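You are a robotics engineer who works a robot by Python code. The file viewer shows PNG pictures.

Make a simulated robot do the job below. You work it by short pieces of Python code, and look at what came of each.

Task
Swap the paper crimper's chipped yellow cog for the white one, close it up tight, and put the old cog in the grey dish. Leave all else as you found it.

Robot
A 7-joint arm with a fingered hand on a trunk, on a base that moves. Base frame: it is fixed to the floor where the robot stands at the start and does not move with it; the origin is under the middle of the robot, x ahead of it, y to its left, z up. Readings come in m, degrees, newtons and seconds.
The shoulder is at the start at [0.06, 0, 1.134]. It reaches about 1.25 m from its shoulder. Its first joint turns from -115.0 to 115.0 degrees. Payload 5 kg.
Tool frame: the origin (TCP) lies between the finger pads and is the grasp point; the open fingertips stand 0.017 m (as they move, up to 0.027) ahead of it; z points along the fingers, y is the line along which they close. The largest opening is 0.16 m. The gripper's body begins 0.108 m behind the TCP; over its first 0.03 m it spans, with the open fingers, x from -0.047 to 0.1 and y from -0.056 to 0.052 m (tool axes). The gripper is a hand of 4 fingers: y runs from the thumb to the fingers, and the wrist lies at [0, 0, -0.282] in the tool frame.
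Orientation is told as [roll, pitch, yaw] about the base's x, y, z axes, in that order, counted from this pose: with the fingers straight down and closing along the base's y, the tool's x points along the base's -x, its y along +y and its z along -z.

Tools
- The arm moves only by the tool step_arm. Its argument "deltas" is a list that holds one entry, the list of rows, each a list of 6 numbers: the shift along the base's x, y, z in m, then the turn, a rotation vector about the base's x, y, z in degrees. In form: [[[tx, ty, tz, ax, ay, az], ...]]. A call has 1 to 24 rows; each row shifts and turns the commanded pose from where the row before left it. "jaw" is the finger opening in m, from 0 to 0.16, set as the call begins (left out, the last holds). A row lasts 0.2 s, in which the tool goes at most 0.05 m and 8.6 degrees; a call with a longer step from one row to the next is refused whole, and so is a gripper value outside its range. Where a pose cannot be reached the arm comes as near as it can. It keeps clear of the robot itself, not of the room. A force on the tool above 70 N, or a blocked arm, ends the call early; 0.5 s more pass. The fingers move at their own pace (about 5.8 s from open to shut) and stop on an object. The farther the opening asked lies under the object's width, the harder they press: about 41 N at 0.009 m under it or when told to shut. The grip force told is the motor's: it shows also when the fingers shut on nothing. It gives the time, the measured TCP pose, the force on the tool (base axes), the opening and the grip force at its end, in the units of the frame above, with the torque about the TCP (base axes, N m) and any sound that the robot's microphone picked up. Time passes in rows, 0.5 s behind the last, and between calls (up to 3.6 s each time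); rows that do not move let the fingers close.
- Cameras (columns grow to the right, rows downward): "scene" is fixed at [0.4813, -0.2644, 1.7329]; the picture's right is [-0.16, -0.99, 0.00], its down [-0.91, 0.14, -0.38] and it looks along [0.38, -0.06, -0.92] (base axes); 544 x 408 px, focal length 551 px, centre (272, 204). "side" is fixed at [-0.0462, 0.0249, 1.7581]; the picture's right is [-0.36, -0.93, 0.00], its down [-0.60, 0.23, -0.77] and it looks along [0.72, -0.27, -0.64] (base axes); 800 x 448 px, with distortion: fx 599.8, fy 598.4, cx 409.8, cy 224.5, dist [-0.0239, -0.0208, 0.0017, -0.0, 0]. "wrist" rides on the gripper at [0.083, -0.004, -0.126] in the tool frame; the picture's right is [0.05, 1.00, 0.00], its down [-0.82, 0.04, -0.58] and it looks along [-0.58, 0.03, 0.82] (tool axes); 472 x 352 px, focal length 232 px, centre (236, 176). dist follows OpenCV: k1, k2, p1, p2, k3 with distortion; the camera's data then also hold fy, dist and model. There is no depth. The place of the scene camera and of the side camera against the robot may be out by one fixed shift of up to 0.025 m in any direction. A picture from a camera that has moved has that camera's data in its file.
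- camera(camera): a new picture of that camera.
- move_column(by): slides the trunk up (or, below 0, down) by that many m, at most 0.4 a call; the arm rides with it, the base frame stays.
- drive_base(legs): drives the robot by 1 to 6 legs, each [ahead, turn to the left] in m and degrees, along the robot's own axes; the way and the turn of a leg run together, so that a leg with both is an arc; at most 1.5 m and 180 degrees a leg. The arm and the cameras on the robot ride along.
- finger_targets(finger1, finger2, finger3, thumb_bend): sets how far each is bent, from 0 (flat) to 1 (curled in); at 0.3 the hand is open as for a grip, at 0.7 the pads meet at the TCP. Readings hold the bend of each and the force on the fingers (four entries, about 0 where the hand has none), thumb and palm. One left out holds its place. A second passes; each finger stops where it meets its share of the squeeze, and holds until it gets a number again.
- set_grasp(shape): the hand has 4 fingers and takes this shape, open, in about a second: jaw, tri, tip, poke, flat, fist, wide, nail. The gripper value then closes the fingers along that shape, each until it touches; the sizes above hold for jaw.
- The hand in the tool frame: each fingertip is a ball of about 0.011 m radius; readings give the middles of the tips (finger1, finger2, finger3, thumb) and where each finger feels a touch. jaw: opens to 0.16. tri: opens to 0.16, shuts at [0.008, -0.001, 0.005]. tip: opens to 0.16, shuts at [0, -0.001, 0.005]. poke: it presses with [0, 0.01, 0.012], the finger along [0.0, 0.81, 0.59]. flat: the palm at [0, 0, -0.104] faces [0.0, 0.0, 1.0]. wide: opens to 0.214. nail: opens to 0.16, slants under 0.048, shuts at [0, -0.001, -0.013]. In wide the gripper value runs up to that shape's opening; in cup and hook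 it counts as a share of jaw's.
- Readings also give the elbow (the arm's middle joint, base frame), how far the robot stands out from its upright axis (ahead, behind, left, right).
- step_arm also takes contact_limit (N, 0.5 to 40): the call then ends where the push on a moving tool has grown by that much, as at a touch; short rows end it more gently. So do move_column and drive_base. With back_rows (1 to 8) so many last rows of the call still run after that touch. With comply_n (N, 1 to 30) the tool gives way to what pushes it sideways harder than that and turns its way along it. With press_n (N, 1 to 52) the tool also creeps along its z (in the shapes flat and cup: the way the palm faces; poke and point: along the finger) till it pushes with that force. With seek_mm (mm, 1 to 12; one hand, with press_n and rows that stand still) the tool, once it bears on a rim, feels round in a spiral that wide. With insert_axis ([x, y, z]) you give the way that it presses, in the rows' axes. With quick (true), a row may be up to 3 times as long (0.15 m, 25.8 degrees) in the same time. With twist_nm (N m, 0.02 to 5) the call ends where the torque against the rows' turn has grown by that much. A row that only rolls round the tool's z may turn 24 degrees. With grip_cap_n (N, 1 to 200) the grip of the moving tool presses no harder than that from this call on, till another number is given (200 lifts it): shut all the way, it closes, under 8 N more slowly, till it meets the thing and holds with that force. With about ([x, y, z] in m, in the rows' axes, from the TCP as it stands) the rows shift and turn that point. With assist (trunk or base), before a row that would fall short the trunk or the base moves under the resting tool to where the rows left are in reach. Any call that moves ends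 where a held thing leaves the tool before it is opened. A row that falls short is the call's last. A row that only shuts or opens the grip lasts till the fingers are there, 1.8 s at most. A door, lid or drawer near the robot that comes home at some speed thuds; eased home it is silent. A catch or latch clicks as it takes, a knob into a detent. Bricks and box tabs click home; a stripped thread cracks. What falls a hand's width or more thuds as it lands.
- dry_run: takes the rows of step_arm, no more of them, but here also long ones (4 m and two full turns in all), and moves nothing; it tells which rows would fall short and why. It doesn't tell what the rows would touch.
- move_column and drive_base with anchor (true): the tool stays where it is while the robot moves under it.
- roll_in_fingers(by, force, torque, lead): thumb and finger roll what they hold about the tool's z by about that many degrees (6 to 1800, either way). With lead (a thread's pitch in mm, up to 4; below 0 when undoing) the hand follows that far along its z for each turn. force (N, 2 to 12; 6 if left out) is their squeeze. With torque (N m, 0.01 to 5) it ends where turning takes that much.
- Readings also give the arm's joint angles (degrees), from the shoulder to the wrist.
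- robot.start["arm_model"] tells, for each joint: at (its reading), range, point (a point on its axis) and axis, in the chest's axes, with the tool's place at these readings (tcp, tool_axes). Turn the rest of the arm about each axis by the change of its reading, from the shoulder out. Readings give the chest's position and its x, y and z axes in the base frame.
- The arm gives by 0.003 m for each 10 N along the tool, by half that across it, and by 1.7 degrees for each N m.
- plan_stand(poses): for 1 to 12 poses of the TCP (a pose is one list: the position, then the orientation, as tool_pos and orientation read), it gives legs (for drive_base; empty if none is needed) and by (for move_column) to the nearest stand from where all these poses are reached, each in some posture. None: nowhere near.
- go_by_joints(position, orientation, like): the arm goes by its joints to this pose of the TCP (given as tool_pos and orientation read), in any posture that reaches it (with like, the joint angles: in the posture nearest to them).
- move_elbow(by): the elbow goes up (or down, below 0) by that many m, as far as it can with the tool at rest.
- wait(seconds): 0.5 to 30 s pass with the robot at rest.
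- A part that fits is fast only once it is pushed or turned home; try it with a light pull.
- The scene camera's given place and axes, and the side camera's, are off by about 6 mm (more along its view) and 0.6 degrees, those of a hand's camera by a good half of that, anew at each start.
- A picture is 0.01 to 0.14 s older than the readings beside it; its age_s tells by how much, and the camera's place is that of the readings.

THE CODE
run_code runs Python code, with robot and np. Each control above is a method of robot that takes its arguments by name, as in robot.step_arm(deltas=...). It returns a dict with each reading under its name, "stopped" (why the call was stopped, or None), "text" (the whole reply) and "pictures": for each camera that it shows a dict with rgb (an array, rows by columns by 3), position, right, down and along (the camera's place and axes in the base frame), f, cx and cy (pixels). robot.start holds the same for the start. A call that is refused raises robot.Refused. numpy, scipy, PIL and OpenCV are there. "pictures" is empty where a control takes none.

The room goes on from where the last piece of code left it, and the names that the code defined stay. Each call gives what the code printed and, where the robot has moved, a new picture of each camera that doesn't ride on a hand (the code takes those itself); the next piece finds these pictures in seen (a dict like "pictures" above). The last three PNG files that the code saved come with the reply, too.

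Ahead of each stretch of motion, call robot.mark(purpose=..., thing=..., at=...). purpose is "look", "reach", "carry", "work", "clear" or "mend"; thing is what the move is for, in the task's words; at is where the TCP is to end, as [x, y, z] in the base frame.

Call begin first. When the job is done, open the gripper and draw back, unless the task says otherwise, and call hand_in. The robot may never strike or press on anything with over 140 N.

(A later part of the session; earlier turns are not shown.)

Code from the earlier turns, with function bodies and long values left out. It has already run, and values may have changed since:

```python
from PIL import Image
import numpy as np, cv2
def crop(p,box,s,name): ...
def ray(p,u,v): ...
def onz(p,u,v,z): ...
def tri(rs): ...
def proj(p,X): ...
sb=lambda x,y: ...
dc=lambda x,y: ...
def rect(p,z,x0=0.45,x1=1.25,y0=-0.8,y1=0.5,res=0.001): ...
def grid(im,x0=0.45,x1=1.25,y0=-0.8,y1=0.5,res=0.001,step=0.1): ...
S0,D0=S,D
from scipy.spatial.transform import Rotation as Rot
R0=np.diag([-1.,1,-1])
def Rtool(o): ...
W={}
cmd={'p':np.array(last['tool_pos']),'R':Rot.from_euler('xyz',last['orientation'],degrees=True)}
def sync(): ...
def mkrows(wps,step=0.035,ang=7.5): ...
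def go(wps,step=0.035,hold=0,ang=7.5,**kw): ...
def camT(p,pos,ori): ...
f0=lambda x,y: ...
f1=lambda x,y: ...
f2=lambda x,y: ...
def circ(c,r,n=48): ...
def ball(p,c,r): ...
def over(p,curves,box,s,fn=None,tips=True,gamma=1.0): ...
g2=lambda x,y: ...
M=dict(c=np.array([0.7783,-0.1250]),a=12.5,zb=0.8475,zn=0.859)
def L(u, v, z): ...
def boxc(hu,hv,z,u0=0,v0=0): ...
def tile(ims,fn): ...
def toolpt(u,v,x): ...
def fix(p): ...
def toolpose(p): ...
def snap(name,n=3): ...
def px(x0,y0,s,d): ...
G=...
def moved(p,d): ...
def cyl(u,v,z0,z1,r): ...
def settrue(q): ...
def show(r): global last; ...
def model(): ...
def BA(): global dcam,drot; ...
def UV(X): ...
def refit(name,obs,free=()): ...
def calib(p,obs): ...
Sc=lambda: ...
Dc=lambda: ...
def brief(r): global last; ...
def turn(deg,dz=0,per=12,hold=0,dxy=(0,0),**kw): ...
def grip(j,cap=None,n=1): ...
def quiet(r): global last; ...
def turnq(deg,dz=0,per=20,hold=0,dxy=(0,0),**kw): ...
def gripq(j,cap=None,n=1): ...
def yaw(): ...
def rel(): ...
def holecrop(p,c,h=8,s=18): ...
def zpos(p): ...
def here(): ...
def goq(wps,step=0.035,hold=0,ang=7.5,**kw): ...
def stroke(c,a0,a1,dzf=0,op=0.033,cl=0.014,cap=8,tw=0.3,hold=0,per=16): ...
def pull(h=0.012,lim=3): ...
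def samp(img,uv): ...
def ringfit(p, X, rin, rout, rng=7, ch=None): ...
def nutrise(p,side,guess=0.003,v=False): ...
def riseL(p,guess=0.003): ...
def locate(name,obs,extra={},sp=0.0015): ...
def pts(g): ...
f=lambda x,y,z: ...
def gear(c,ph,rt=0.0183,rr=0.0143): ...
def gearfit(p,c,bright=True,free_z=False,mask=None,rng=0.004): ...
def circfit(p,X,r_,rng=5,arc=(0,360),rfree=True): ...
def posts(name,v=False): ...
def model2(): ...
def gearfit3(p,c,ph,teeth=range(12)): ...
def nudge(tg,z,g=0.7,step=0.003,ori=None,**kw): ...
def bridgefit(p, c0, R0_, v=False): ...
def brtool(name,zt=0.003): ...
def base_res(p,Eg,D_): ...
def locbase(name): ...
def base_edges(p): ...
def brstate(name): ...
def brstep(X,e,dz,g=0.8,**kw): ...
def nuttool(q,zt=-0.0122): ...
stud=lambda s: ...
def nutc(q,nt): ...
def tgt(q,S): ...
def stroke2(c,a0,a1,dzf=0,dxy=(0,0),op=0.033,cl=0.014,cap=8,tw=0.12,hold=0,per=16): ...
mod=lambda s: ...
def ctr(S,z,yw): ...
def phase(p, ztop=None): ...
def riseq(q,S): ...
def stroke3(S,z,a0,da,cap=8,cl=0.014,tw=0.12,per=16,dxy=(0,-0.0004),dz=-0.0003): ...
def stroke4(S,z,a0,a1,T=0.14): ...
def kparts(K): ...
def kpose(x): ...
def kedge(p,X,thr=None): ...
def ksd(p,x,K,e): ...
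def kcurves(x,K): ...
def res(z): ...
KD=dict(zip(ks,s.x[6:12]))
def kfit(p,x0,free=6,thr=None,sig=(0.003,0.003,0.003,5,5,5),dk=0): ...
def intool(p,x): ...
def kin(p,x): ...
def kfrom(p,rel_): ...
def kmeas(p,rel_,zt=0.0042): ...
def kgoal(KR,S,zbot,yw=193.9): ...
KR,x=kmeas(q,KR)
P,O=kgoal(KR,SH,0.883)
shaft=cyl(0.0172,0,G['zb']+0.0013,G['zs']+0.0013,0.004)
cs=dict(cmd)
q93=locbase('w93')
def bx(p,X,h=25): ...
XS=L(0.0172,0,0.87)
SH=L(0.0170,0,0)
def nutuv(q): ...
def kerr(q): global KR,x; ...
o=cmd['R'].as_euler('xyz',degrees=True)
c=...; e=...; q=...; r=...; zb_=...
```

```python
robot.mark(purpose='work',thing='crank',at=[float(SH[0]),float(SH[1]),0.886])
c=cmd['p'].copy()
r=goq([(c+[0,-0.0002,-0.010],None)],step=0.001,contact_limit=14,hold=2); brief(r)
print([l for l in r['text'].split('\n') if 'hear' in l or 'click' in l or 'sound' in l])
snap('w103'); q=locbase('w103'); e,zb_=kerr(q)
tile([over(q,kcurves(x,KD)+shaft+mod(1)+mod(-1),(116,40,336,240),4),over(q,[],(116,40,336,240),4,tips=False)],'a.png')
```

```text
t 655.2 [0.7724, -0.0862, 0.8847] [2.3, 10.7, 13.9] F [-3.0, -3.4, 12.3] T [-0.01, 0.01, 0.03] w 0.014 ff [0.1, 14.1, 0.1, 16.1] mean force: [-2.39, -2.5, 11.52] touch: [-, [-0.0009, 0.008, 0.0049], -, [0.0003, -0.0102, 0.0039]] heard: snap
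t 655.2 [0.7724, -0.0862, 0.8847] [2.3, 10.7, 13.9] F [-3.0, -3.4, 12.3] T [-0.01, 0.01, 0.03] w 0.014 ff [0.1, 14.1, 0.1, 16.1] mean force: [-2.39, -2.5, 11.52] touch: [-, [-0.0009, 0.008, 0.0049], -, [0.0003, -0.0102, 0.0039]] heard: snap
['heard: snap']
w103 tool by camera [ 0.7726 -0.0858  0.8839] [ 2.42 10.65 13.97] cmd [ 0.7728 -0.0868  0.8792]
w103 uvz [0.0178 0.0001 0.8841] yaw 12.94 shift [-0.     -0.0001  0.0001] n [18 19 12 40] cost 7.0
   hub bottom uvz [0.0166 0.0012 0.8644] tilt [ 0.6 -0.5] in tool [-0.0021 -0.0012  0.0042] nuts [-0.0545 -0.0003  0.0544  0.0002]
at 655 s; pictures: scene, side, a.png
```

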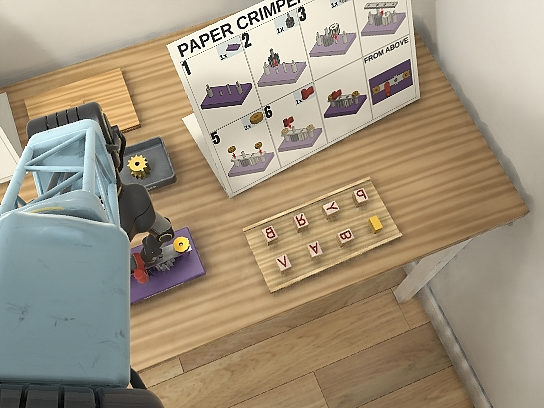

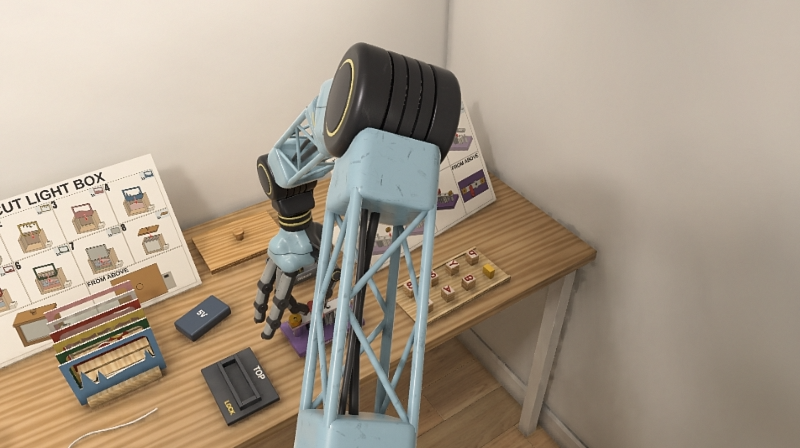

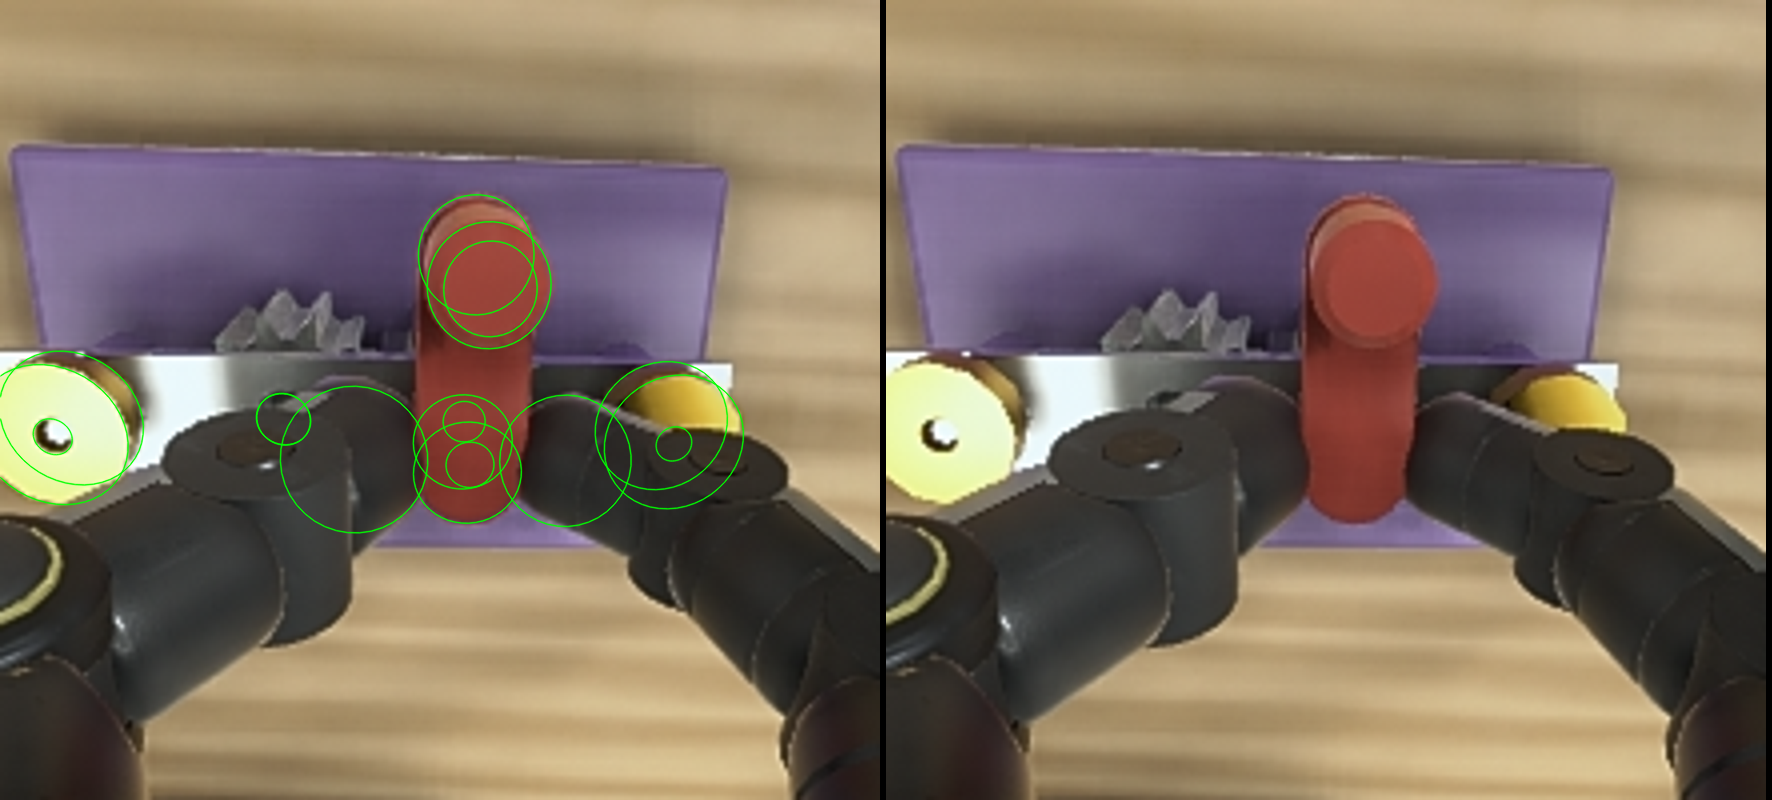

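```python
r=robot.step_arm(deltas=[[[-0.0001,-0.0001,0.0013,0,0,0]]*3+[[0]*6]*2]); brief(r)
for i in range(5):
    fz=r['mean force'][2]
    if fz<=-1.3 or 'heard' in r['text']: break
    dz=float(np.clip((fz+1.8)/3300,0.0005,0.0012))
    r=robot.step_arm(deltas=[[[0,0,dz,0,0,0]]+[[0]*6]*2]); brief(r)
snap('w104'); q=locbase('w104'); e,zb_=kerr(q); print(x)
```

```text
t 656.3 [0.7725, -0.0862, 0.8852] [2.5, 10.8, 14.0] F [-1.3, -2.3, 8.1] T [-0.03, 0.02, 0.03] w 0.0139 ff [0.1, 13.8, 0.0, 15.2] mean force: [-2.26, -1.8, 8.5] touch: [-, [-0.0005, 0.0087, 0.0055], -, [0.0003, -0.0102, 0.0045]]
t 657.0 [0.7716, -0.0877, 0.8846] [2.5, 10.8, 14.0] F [-1.4, -0.4, 4.3] T [0.0, 0.01, -0.01] w 0.014 ff [0.0, 13.7, 0.0, 14.0] mean force: [-0.91, -1.0, 5.05] touch: [-, [-0.0001, 0.0078, 0.0058], -, [0.0002, -0.0098, 0.0038]]
t 657.9 [0.7716, -0.0878, 0.8851] [2.5, 10.8, 14.0] F [-0.3, -0.4, 1.9] T [-0.03, 0.01, 0.03] w 0.0134 ff [0.1, 12.4, 0.1, 12.5] mean force: [-1.0, -0.29, 1.26] touch: [-, [-0.0005, 0.0079, 0.0045], -, [0.0002, -0.0094, 0.0038]]
t 658.6 [0.7726, -0.0861, 0.8847] [2.5, 10.8, 14.0] F [-0.8, -0.3, 1.5] T [0.0, 0.02, -0.02] w 0.0136 ff [0.0, 12.1, 0.0, 11.9] mean force: [-0.21, 0.19, 1.02] touch: [-, [0.0002, 0.0079, 0.0061], -, [0.0002, -0.0099, 0.0047]]
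t 659.5 [0.771, -0.0866, 0.8866] [2.5, 10.8, 14.0] F [0.1, 0.1, -1.3] T [0.03, 0.0, -0.02] w 0.0129 ff [0.0, 11.5, 0.1, 11.5] mean force: [-0.2, 0.01, -0.56] touch: [-, [0.0003, 0.0082, 0.0054], -, [0.0002, -0.0098, 0.0039]]
t 660.2 [0.771, -0.0866, 0.8866] [2.5, 10.8, 14.0] F [-0.3, -0.6, -1.2] T [0.02, -0.02, 0.01] w 0.0129 ff [0.1, 11.5, 0.0, 11.4] mean force: [-0.16, -0.08, -1.24] touch: [-, [0.0001, 0.0087, 0.0064], -, [0.0001, -0.0105, 0.0044]]
w104 tool by camera [ 0.7718 -0.0868  0.8854] [ 2.44 10.77 13.93] cmd [ 0.7731 -0.0866  0.8841]
w104 uvz [ 0.018  -0.0005  0.8865] yaw 12.93 shift [0.0001 0.0008 0.0011] n [17 19 13 40] cost 6.0
   hub bottom uvz [0.017  0.0002 0.867 ] tilt [1.4 0.6] in tool [-0.0014 -0.0008  0.0042] nuts [-0.0543 -0.0002  0.0546  0.0006]
[   0.7723   -0.0874    0.8844    1.378     0.5787 -167.2328]
at 660 s; pictures: scene, side
```

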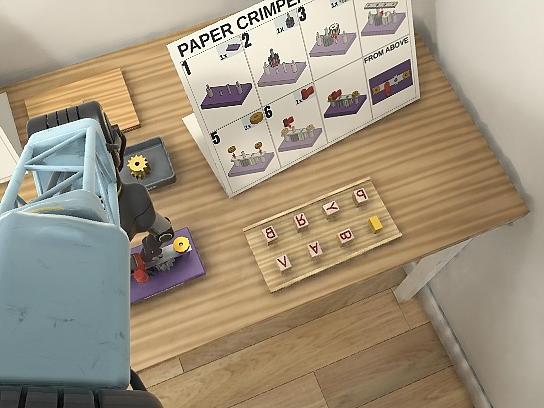

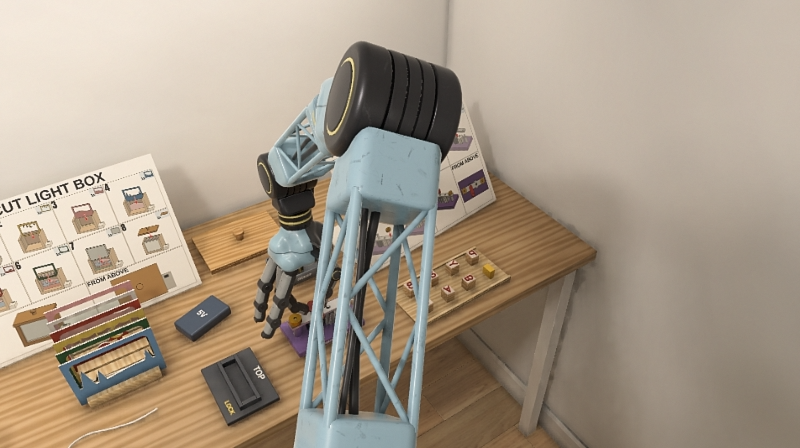

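```python
END=[0.62,-0.10,1.0]
robot.mark(purpose='clear',thing='crank',at=END)
grip(0.028,12); snap('w105'); q105=locbase('w105')
here(); c=cmd['p'].copy()
r=goq([(c+[0.001,0,0.025],None,0.01),(c+[-0.004,0,0.052],[1,6,14],0.015),([0.725,-0.095,0.952],[0,1,14],0.02)],jaw=0.07); brief(r)
snap('w106'); q106=locbase('w106')
# crank height now and at the start, each against the crimper's own base
def kheight(q):
    x0=np.r_[L(0.017,0,0.884),0,0,193.]; x,cst=kfit(q,x0,sig=(0.0003,0.0003,0.003,0.3,0.3,3)); return UV(x[:3]),x[3:].round(1),round(cst,1)
print('now',kheight(q105),kheight(q106))
cs=dict(cmd); Gs=dict(G); Ms=dict(M)
G.update(cx=0.7807,cy=-0.1236,a=13.6); M['c']=np.array([0.7807,-0.1236]); M['a']=13.6
try:
    for k in('w2','w3','w4'):
        qq=locbase(k); print('start',kheight(qq),nutuv(qq).ravel())
finally:
    G.update(Gs); M.update(Ms); cmd.update(cs)
print('nuts now',nutuv(q106).ravel())
tile([over(W['w106'],[],(126,70,346,290),4,tips=False),over(W['w1'],[],(166,70,386,290),4,tips=False)],'a.png')
```

```text
t 661.9 [0.771, -0.0866, 0.8869] [2.5, 10.8, 14.0] F [-0.9, -0.1, -0.5] T [0.0, 0.0, -0.02] w 0.0277 ff [0.0, 0.0, 0.0, 0.1] mean force: [-0.06, -0.07, -0.2]
w105 tool by camera [ 0.7718 -0.0868  0.8857] [ 2.43 10.77 13.93] cmd [ 0.7724 -0.0867  0.8865]
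w105 uvz [ 0.0179 -0.0005  0.887 ] yaw 12.9 shift [0.0001 0.0008 0.0012] n [17 19 21 40] cost 7.8
t 664.0 [0.7248, -0.0949, 0.9514] [0.4, 0.8, 13.8] F [0.5, 0.6, -0.5] T [0.03, 0.0, 0.02] w 0.0688 ff [0.0, 0.0, 0.0, 0.0]
w106 tool by camera [ 0.7258 -0.0944  0.9521] [ 0.35  0.81 13.79] cmd [ 0.725 -0.095  0.952]
w106 uvz [ 0.0221 -0.0489  0.9506] yaw 12.81 shift [-0.0042  0.0013 -0.0029] n [23 20 21 40] cost 25.5
now (array([ 0.0159, -0.0005,  0.8847]), array([  0.4,  -0.1, 192.9]), np.float64(2.8)) (array([ 0.0159, -0.0003,  0.88  ]), array([  0.1,   0.2, 192.3]), np.float64(9.6))
w2 uvz [ 0.02   -0.0155  0.9355] yaw 14.01 shift [-0.0027 -0.002  -0.0011] n [23 23 25 40] cost 29.4
start (array([ 0.0163, -0.0003,  0.8812]), array([  0.3,   0.2, 193. ]), np.float64(9.7)) [-0.0544 -0.0011  0.0541 -0.0007]
w3 uvz [0.0185 0.0043 0.9054] yaw 13.95 shift [-0.0005  0.0006 -0.0004] n [20 23 17 40] cost 56.7
start (array([ 0.0162, -0.0007,  0.8836]), array([  1.1,  -0. , 193.2]), np.float64(7.1)) [-0.0546 -0.0006  0.058  -0.0036]
w4 uvz [0.0164 0.001  0.8854] yaw 14.46 shift [-0.0011 -0.0003 -0.0001] n [22 24 11 40] cost 30.5
start (array([ 0.0164, -0.0004,  0.8829]), array([  0.8,   0.4, 193. ]), np.float64(6.0)) [-0.0544 -0.0008  0.058  -0.0061]
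nuts now [-0.0635  0.0078  0.0543 -0.0017]
at 664 s; pictures: scene, side, a.png
```

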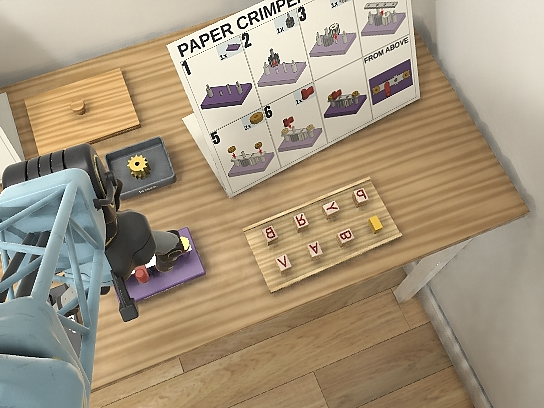

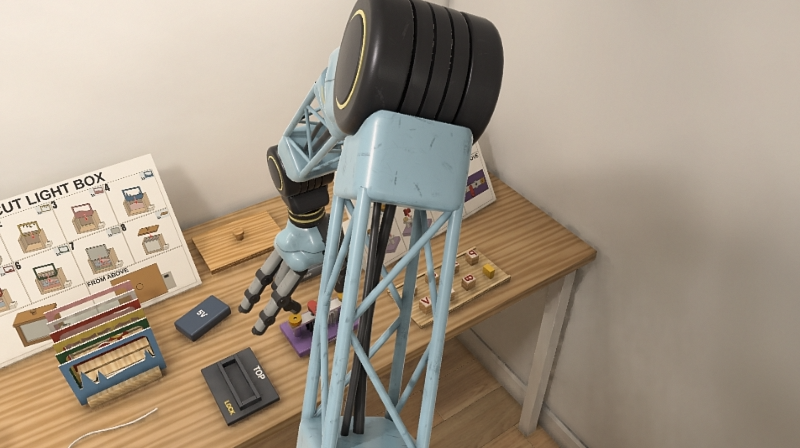

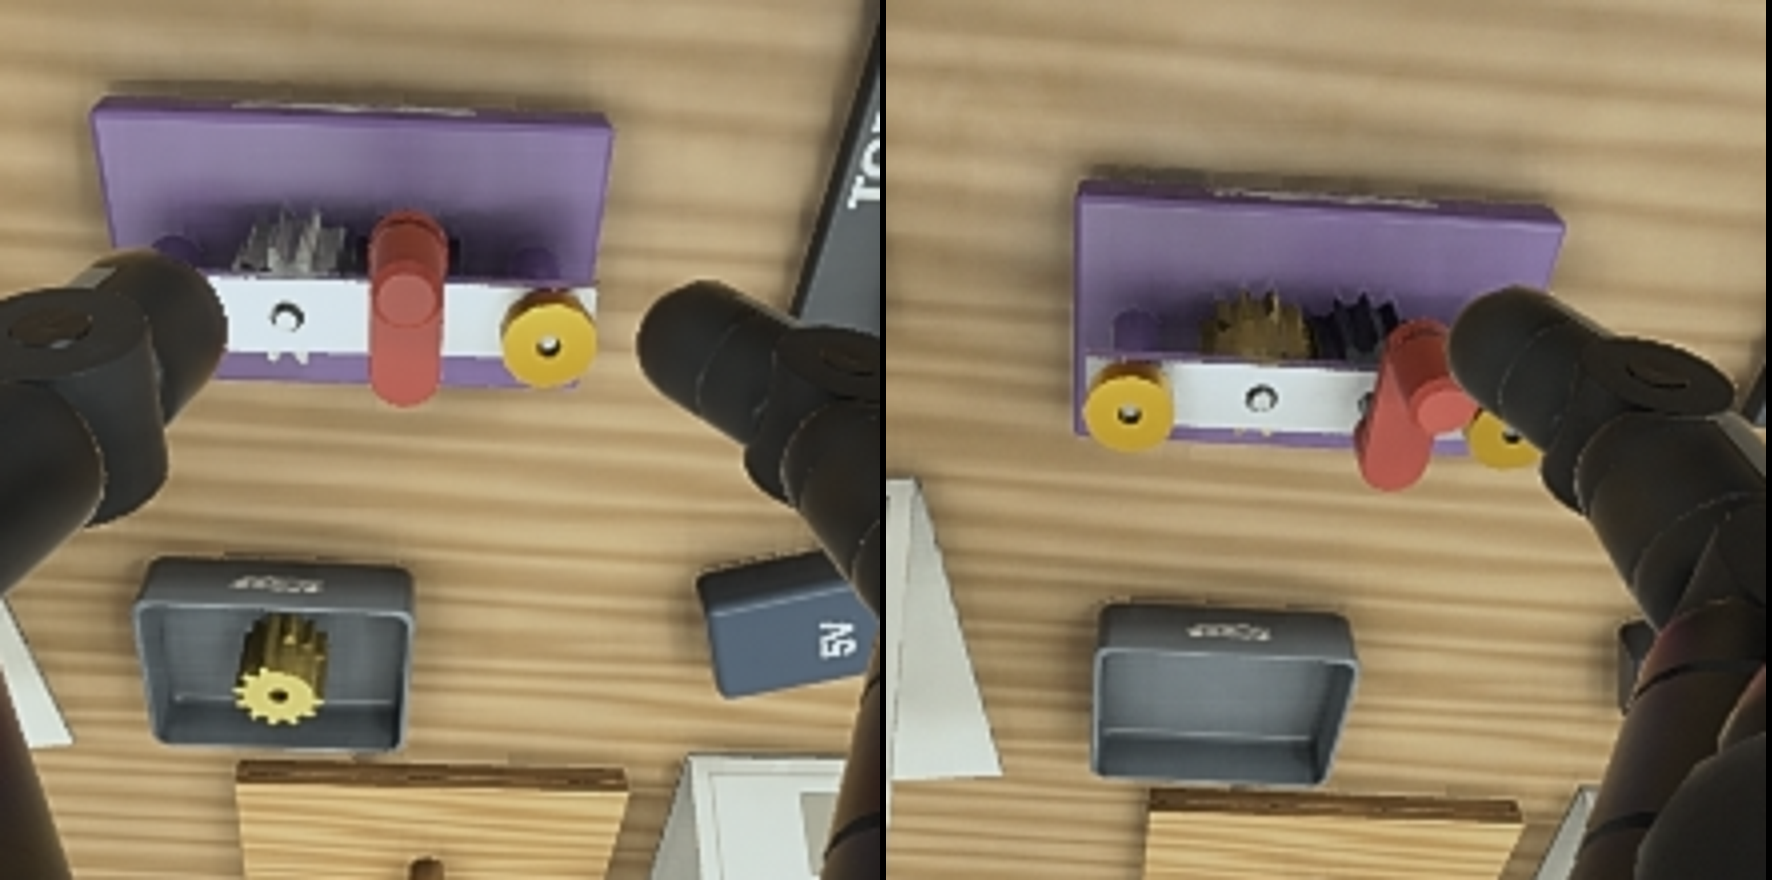

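```python
END=[0.61,-0.30,1.0]
robot.mark(purpose='clear',thing='paper crimper',at=END)
here()
r=goq([([0.67,-0.13,0.98],[0,0,15]),(END,[0,0,18])],step=0.03,jaw=0.16); brief(r)
sc=robot.camera(camera='scene')['pictures']['scene']; sd=robot.camera(camera='side')['pictures']['side']; snap('w107')
up=lambda a,s:np.array(Image.fromarray(a).resize((int(a.shape[1]*s),int(a.shape[0]*s)),Image.BICUBIC))
tile([up(S0['rgb'],1.7),up(sc['rgb'],1.7)],'a.png')
Image.fromarray(np.vstack([up(D0['rgb'],1.6),up(sd['rgb'],1.6)])).save('b.png')
tile([up(W['w0']['rgb'],2),up(W['w107']['rgb'],2)],'c.png')
```

```text
t 666.5 [0.6109, -0.3016, 1.0017] [0.0, -0.2, 18.3] F [1.2, 0.1, -0.1] T [-0.03, 0.02, 0.0] w 0.1594 ff [0.0, 0.0, 0.1, 0.1]
w107 tool by camera [ 0.6102 -0.3004  1.0029] [-0.   -0.3  18.29] cmd [ 0.61 -0.3   1.  ]
at 667 s; pictures: scene, side, a.png, b.png, c.png
```

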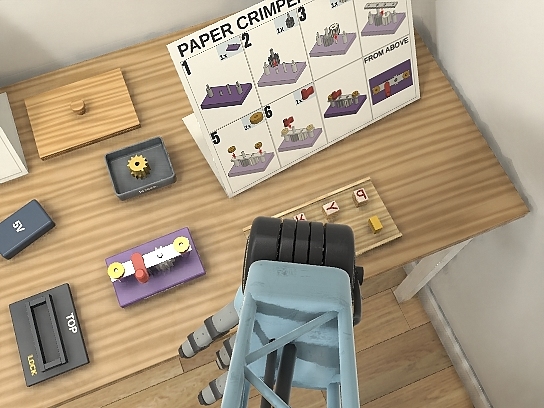

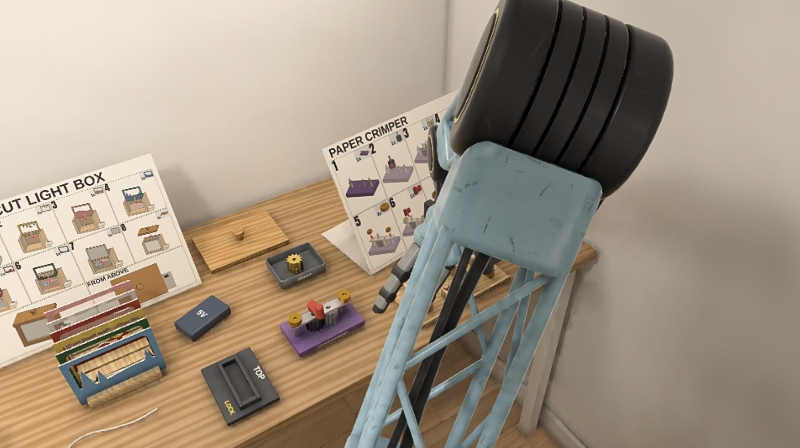

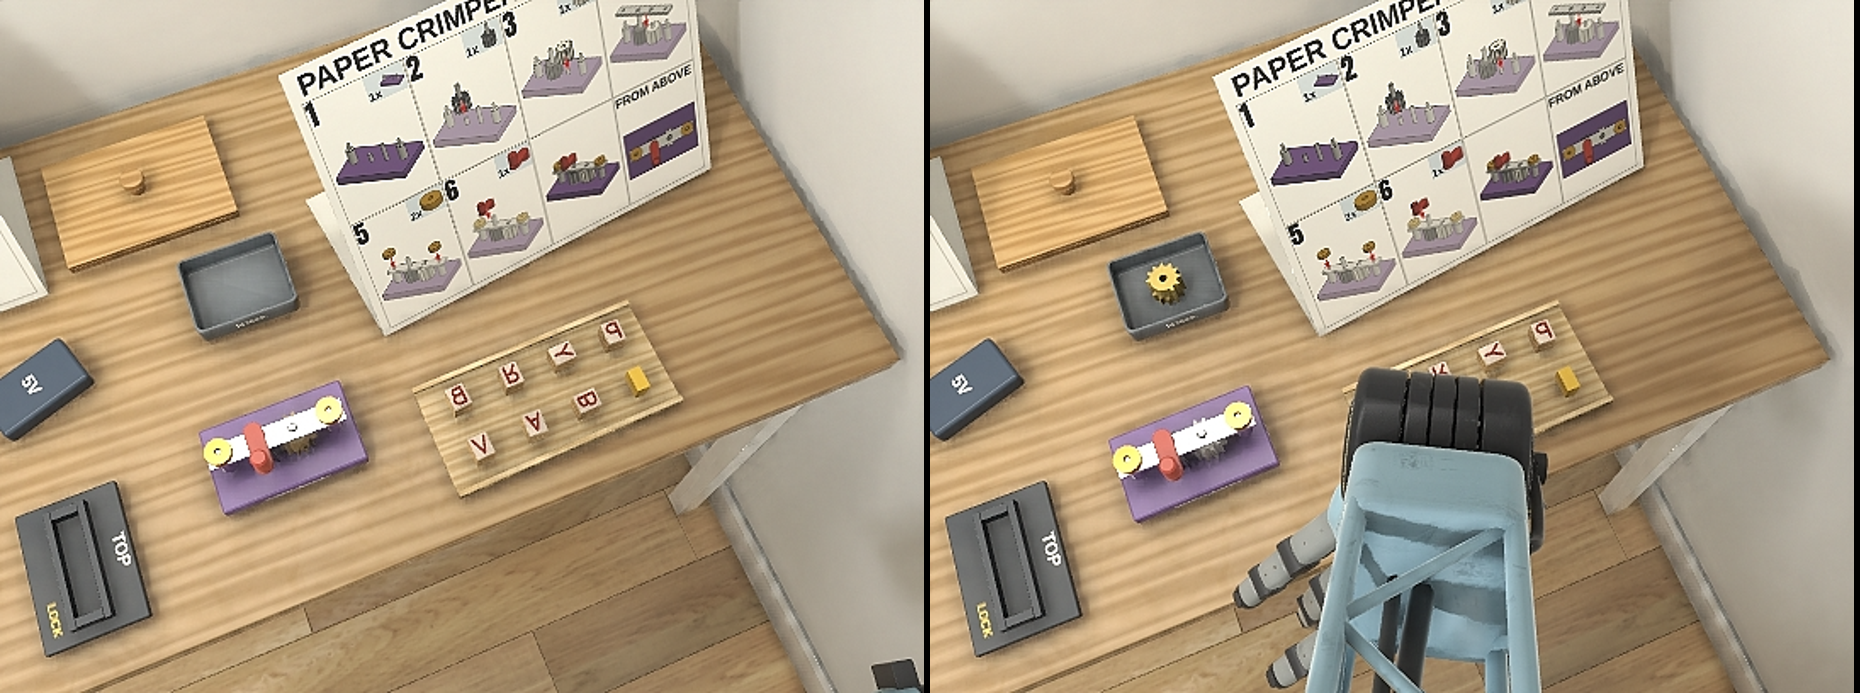

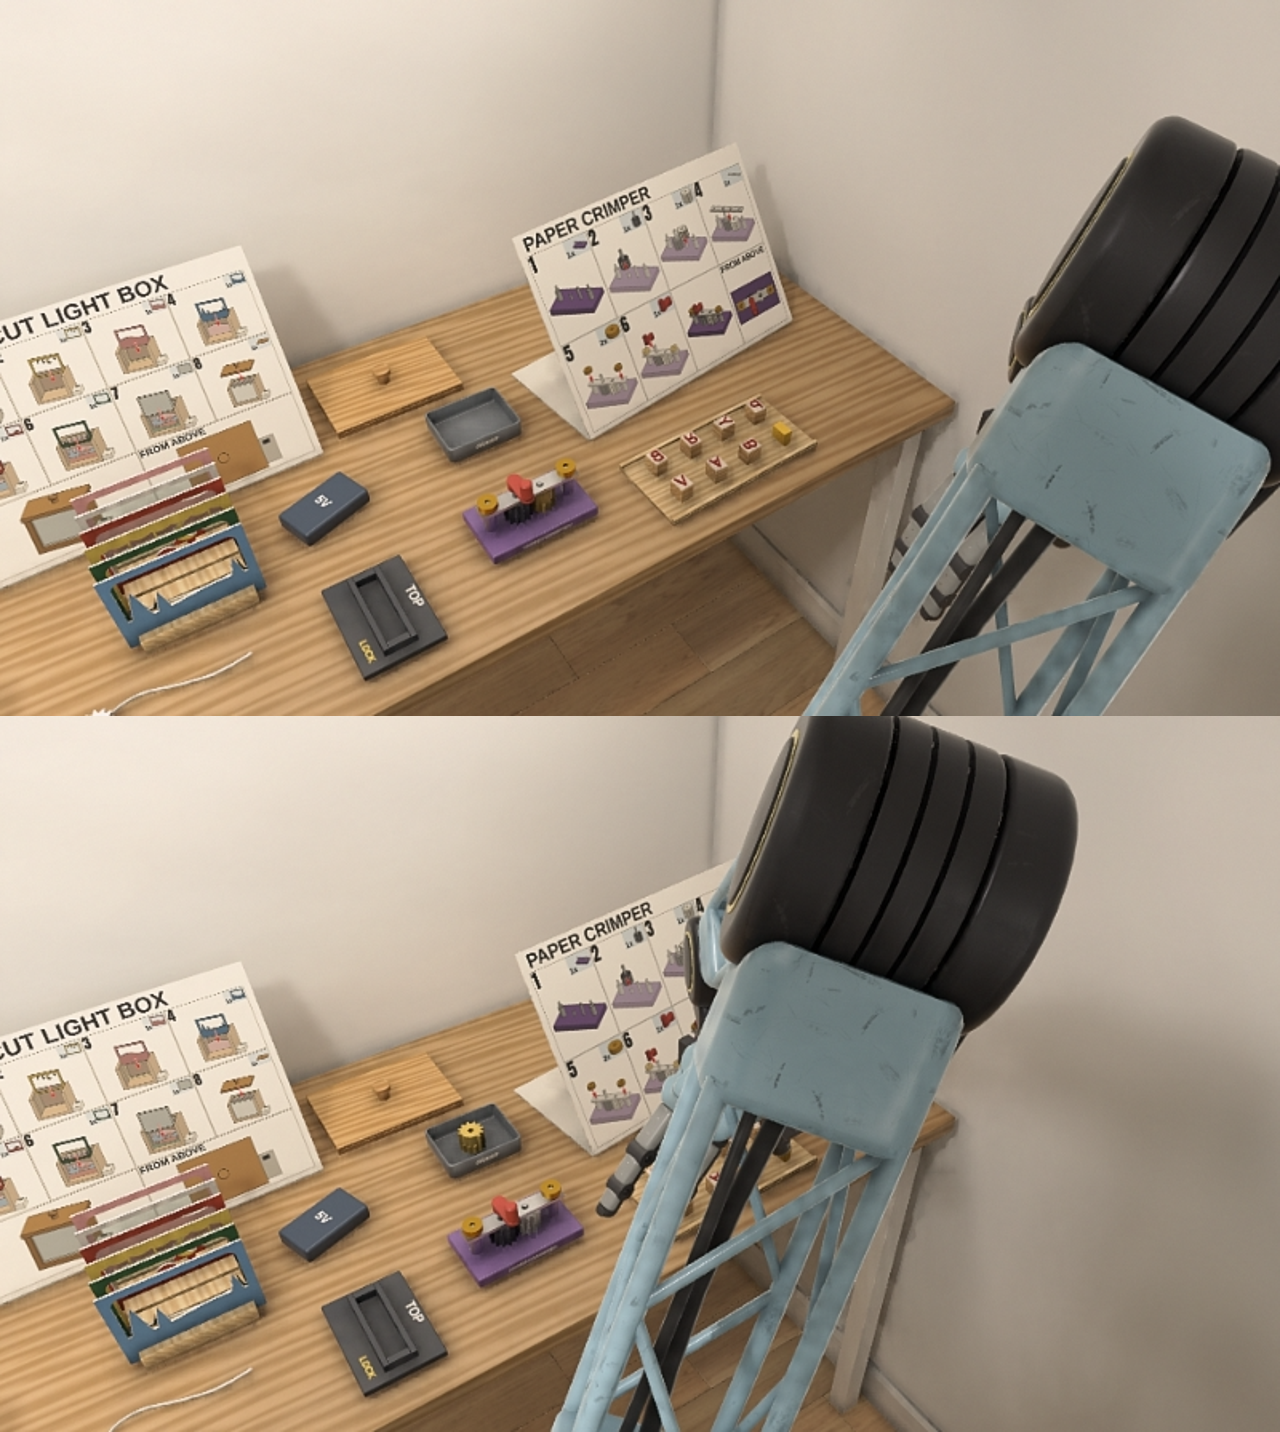

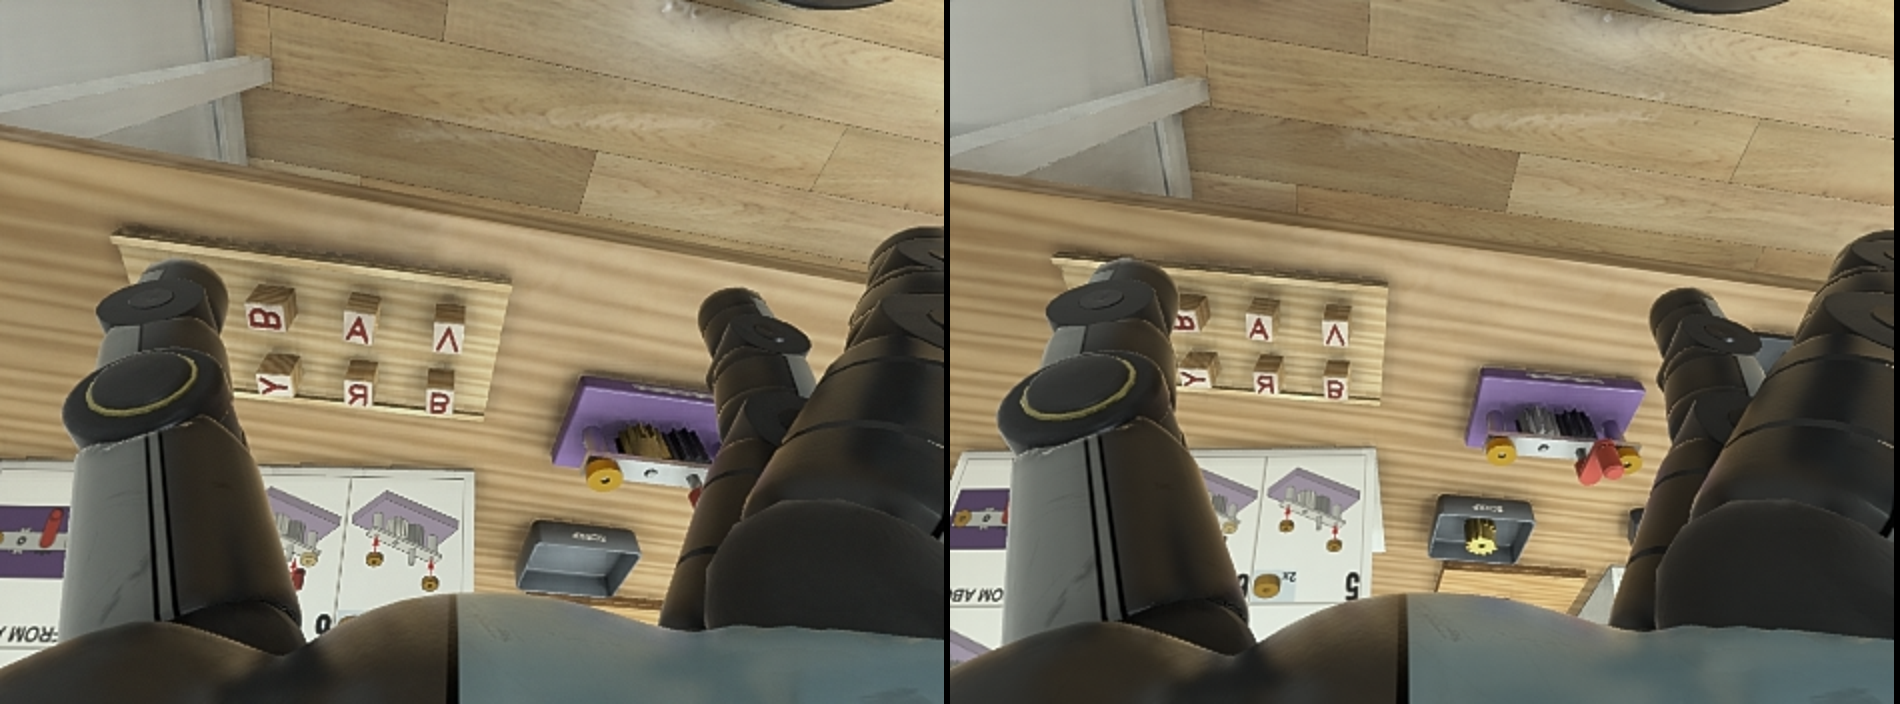

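Request:
hand_in()

```text
Handed in.
```

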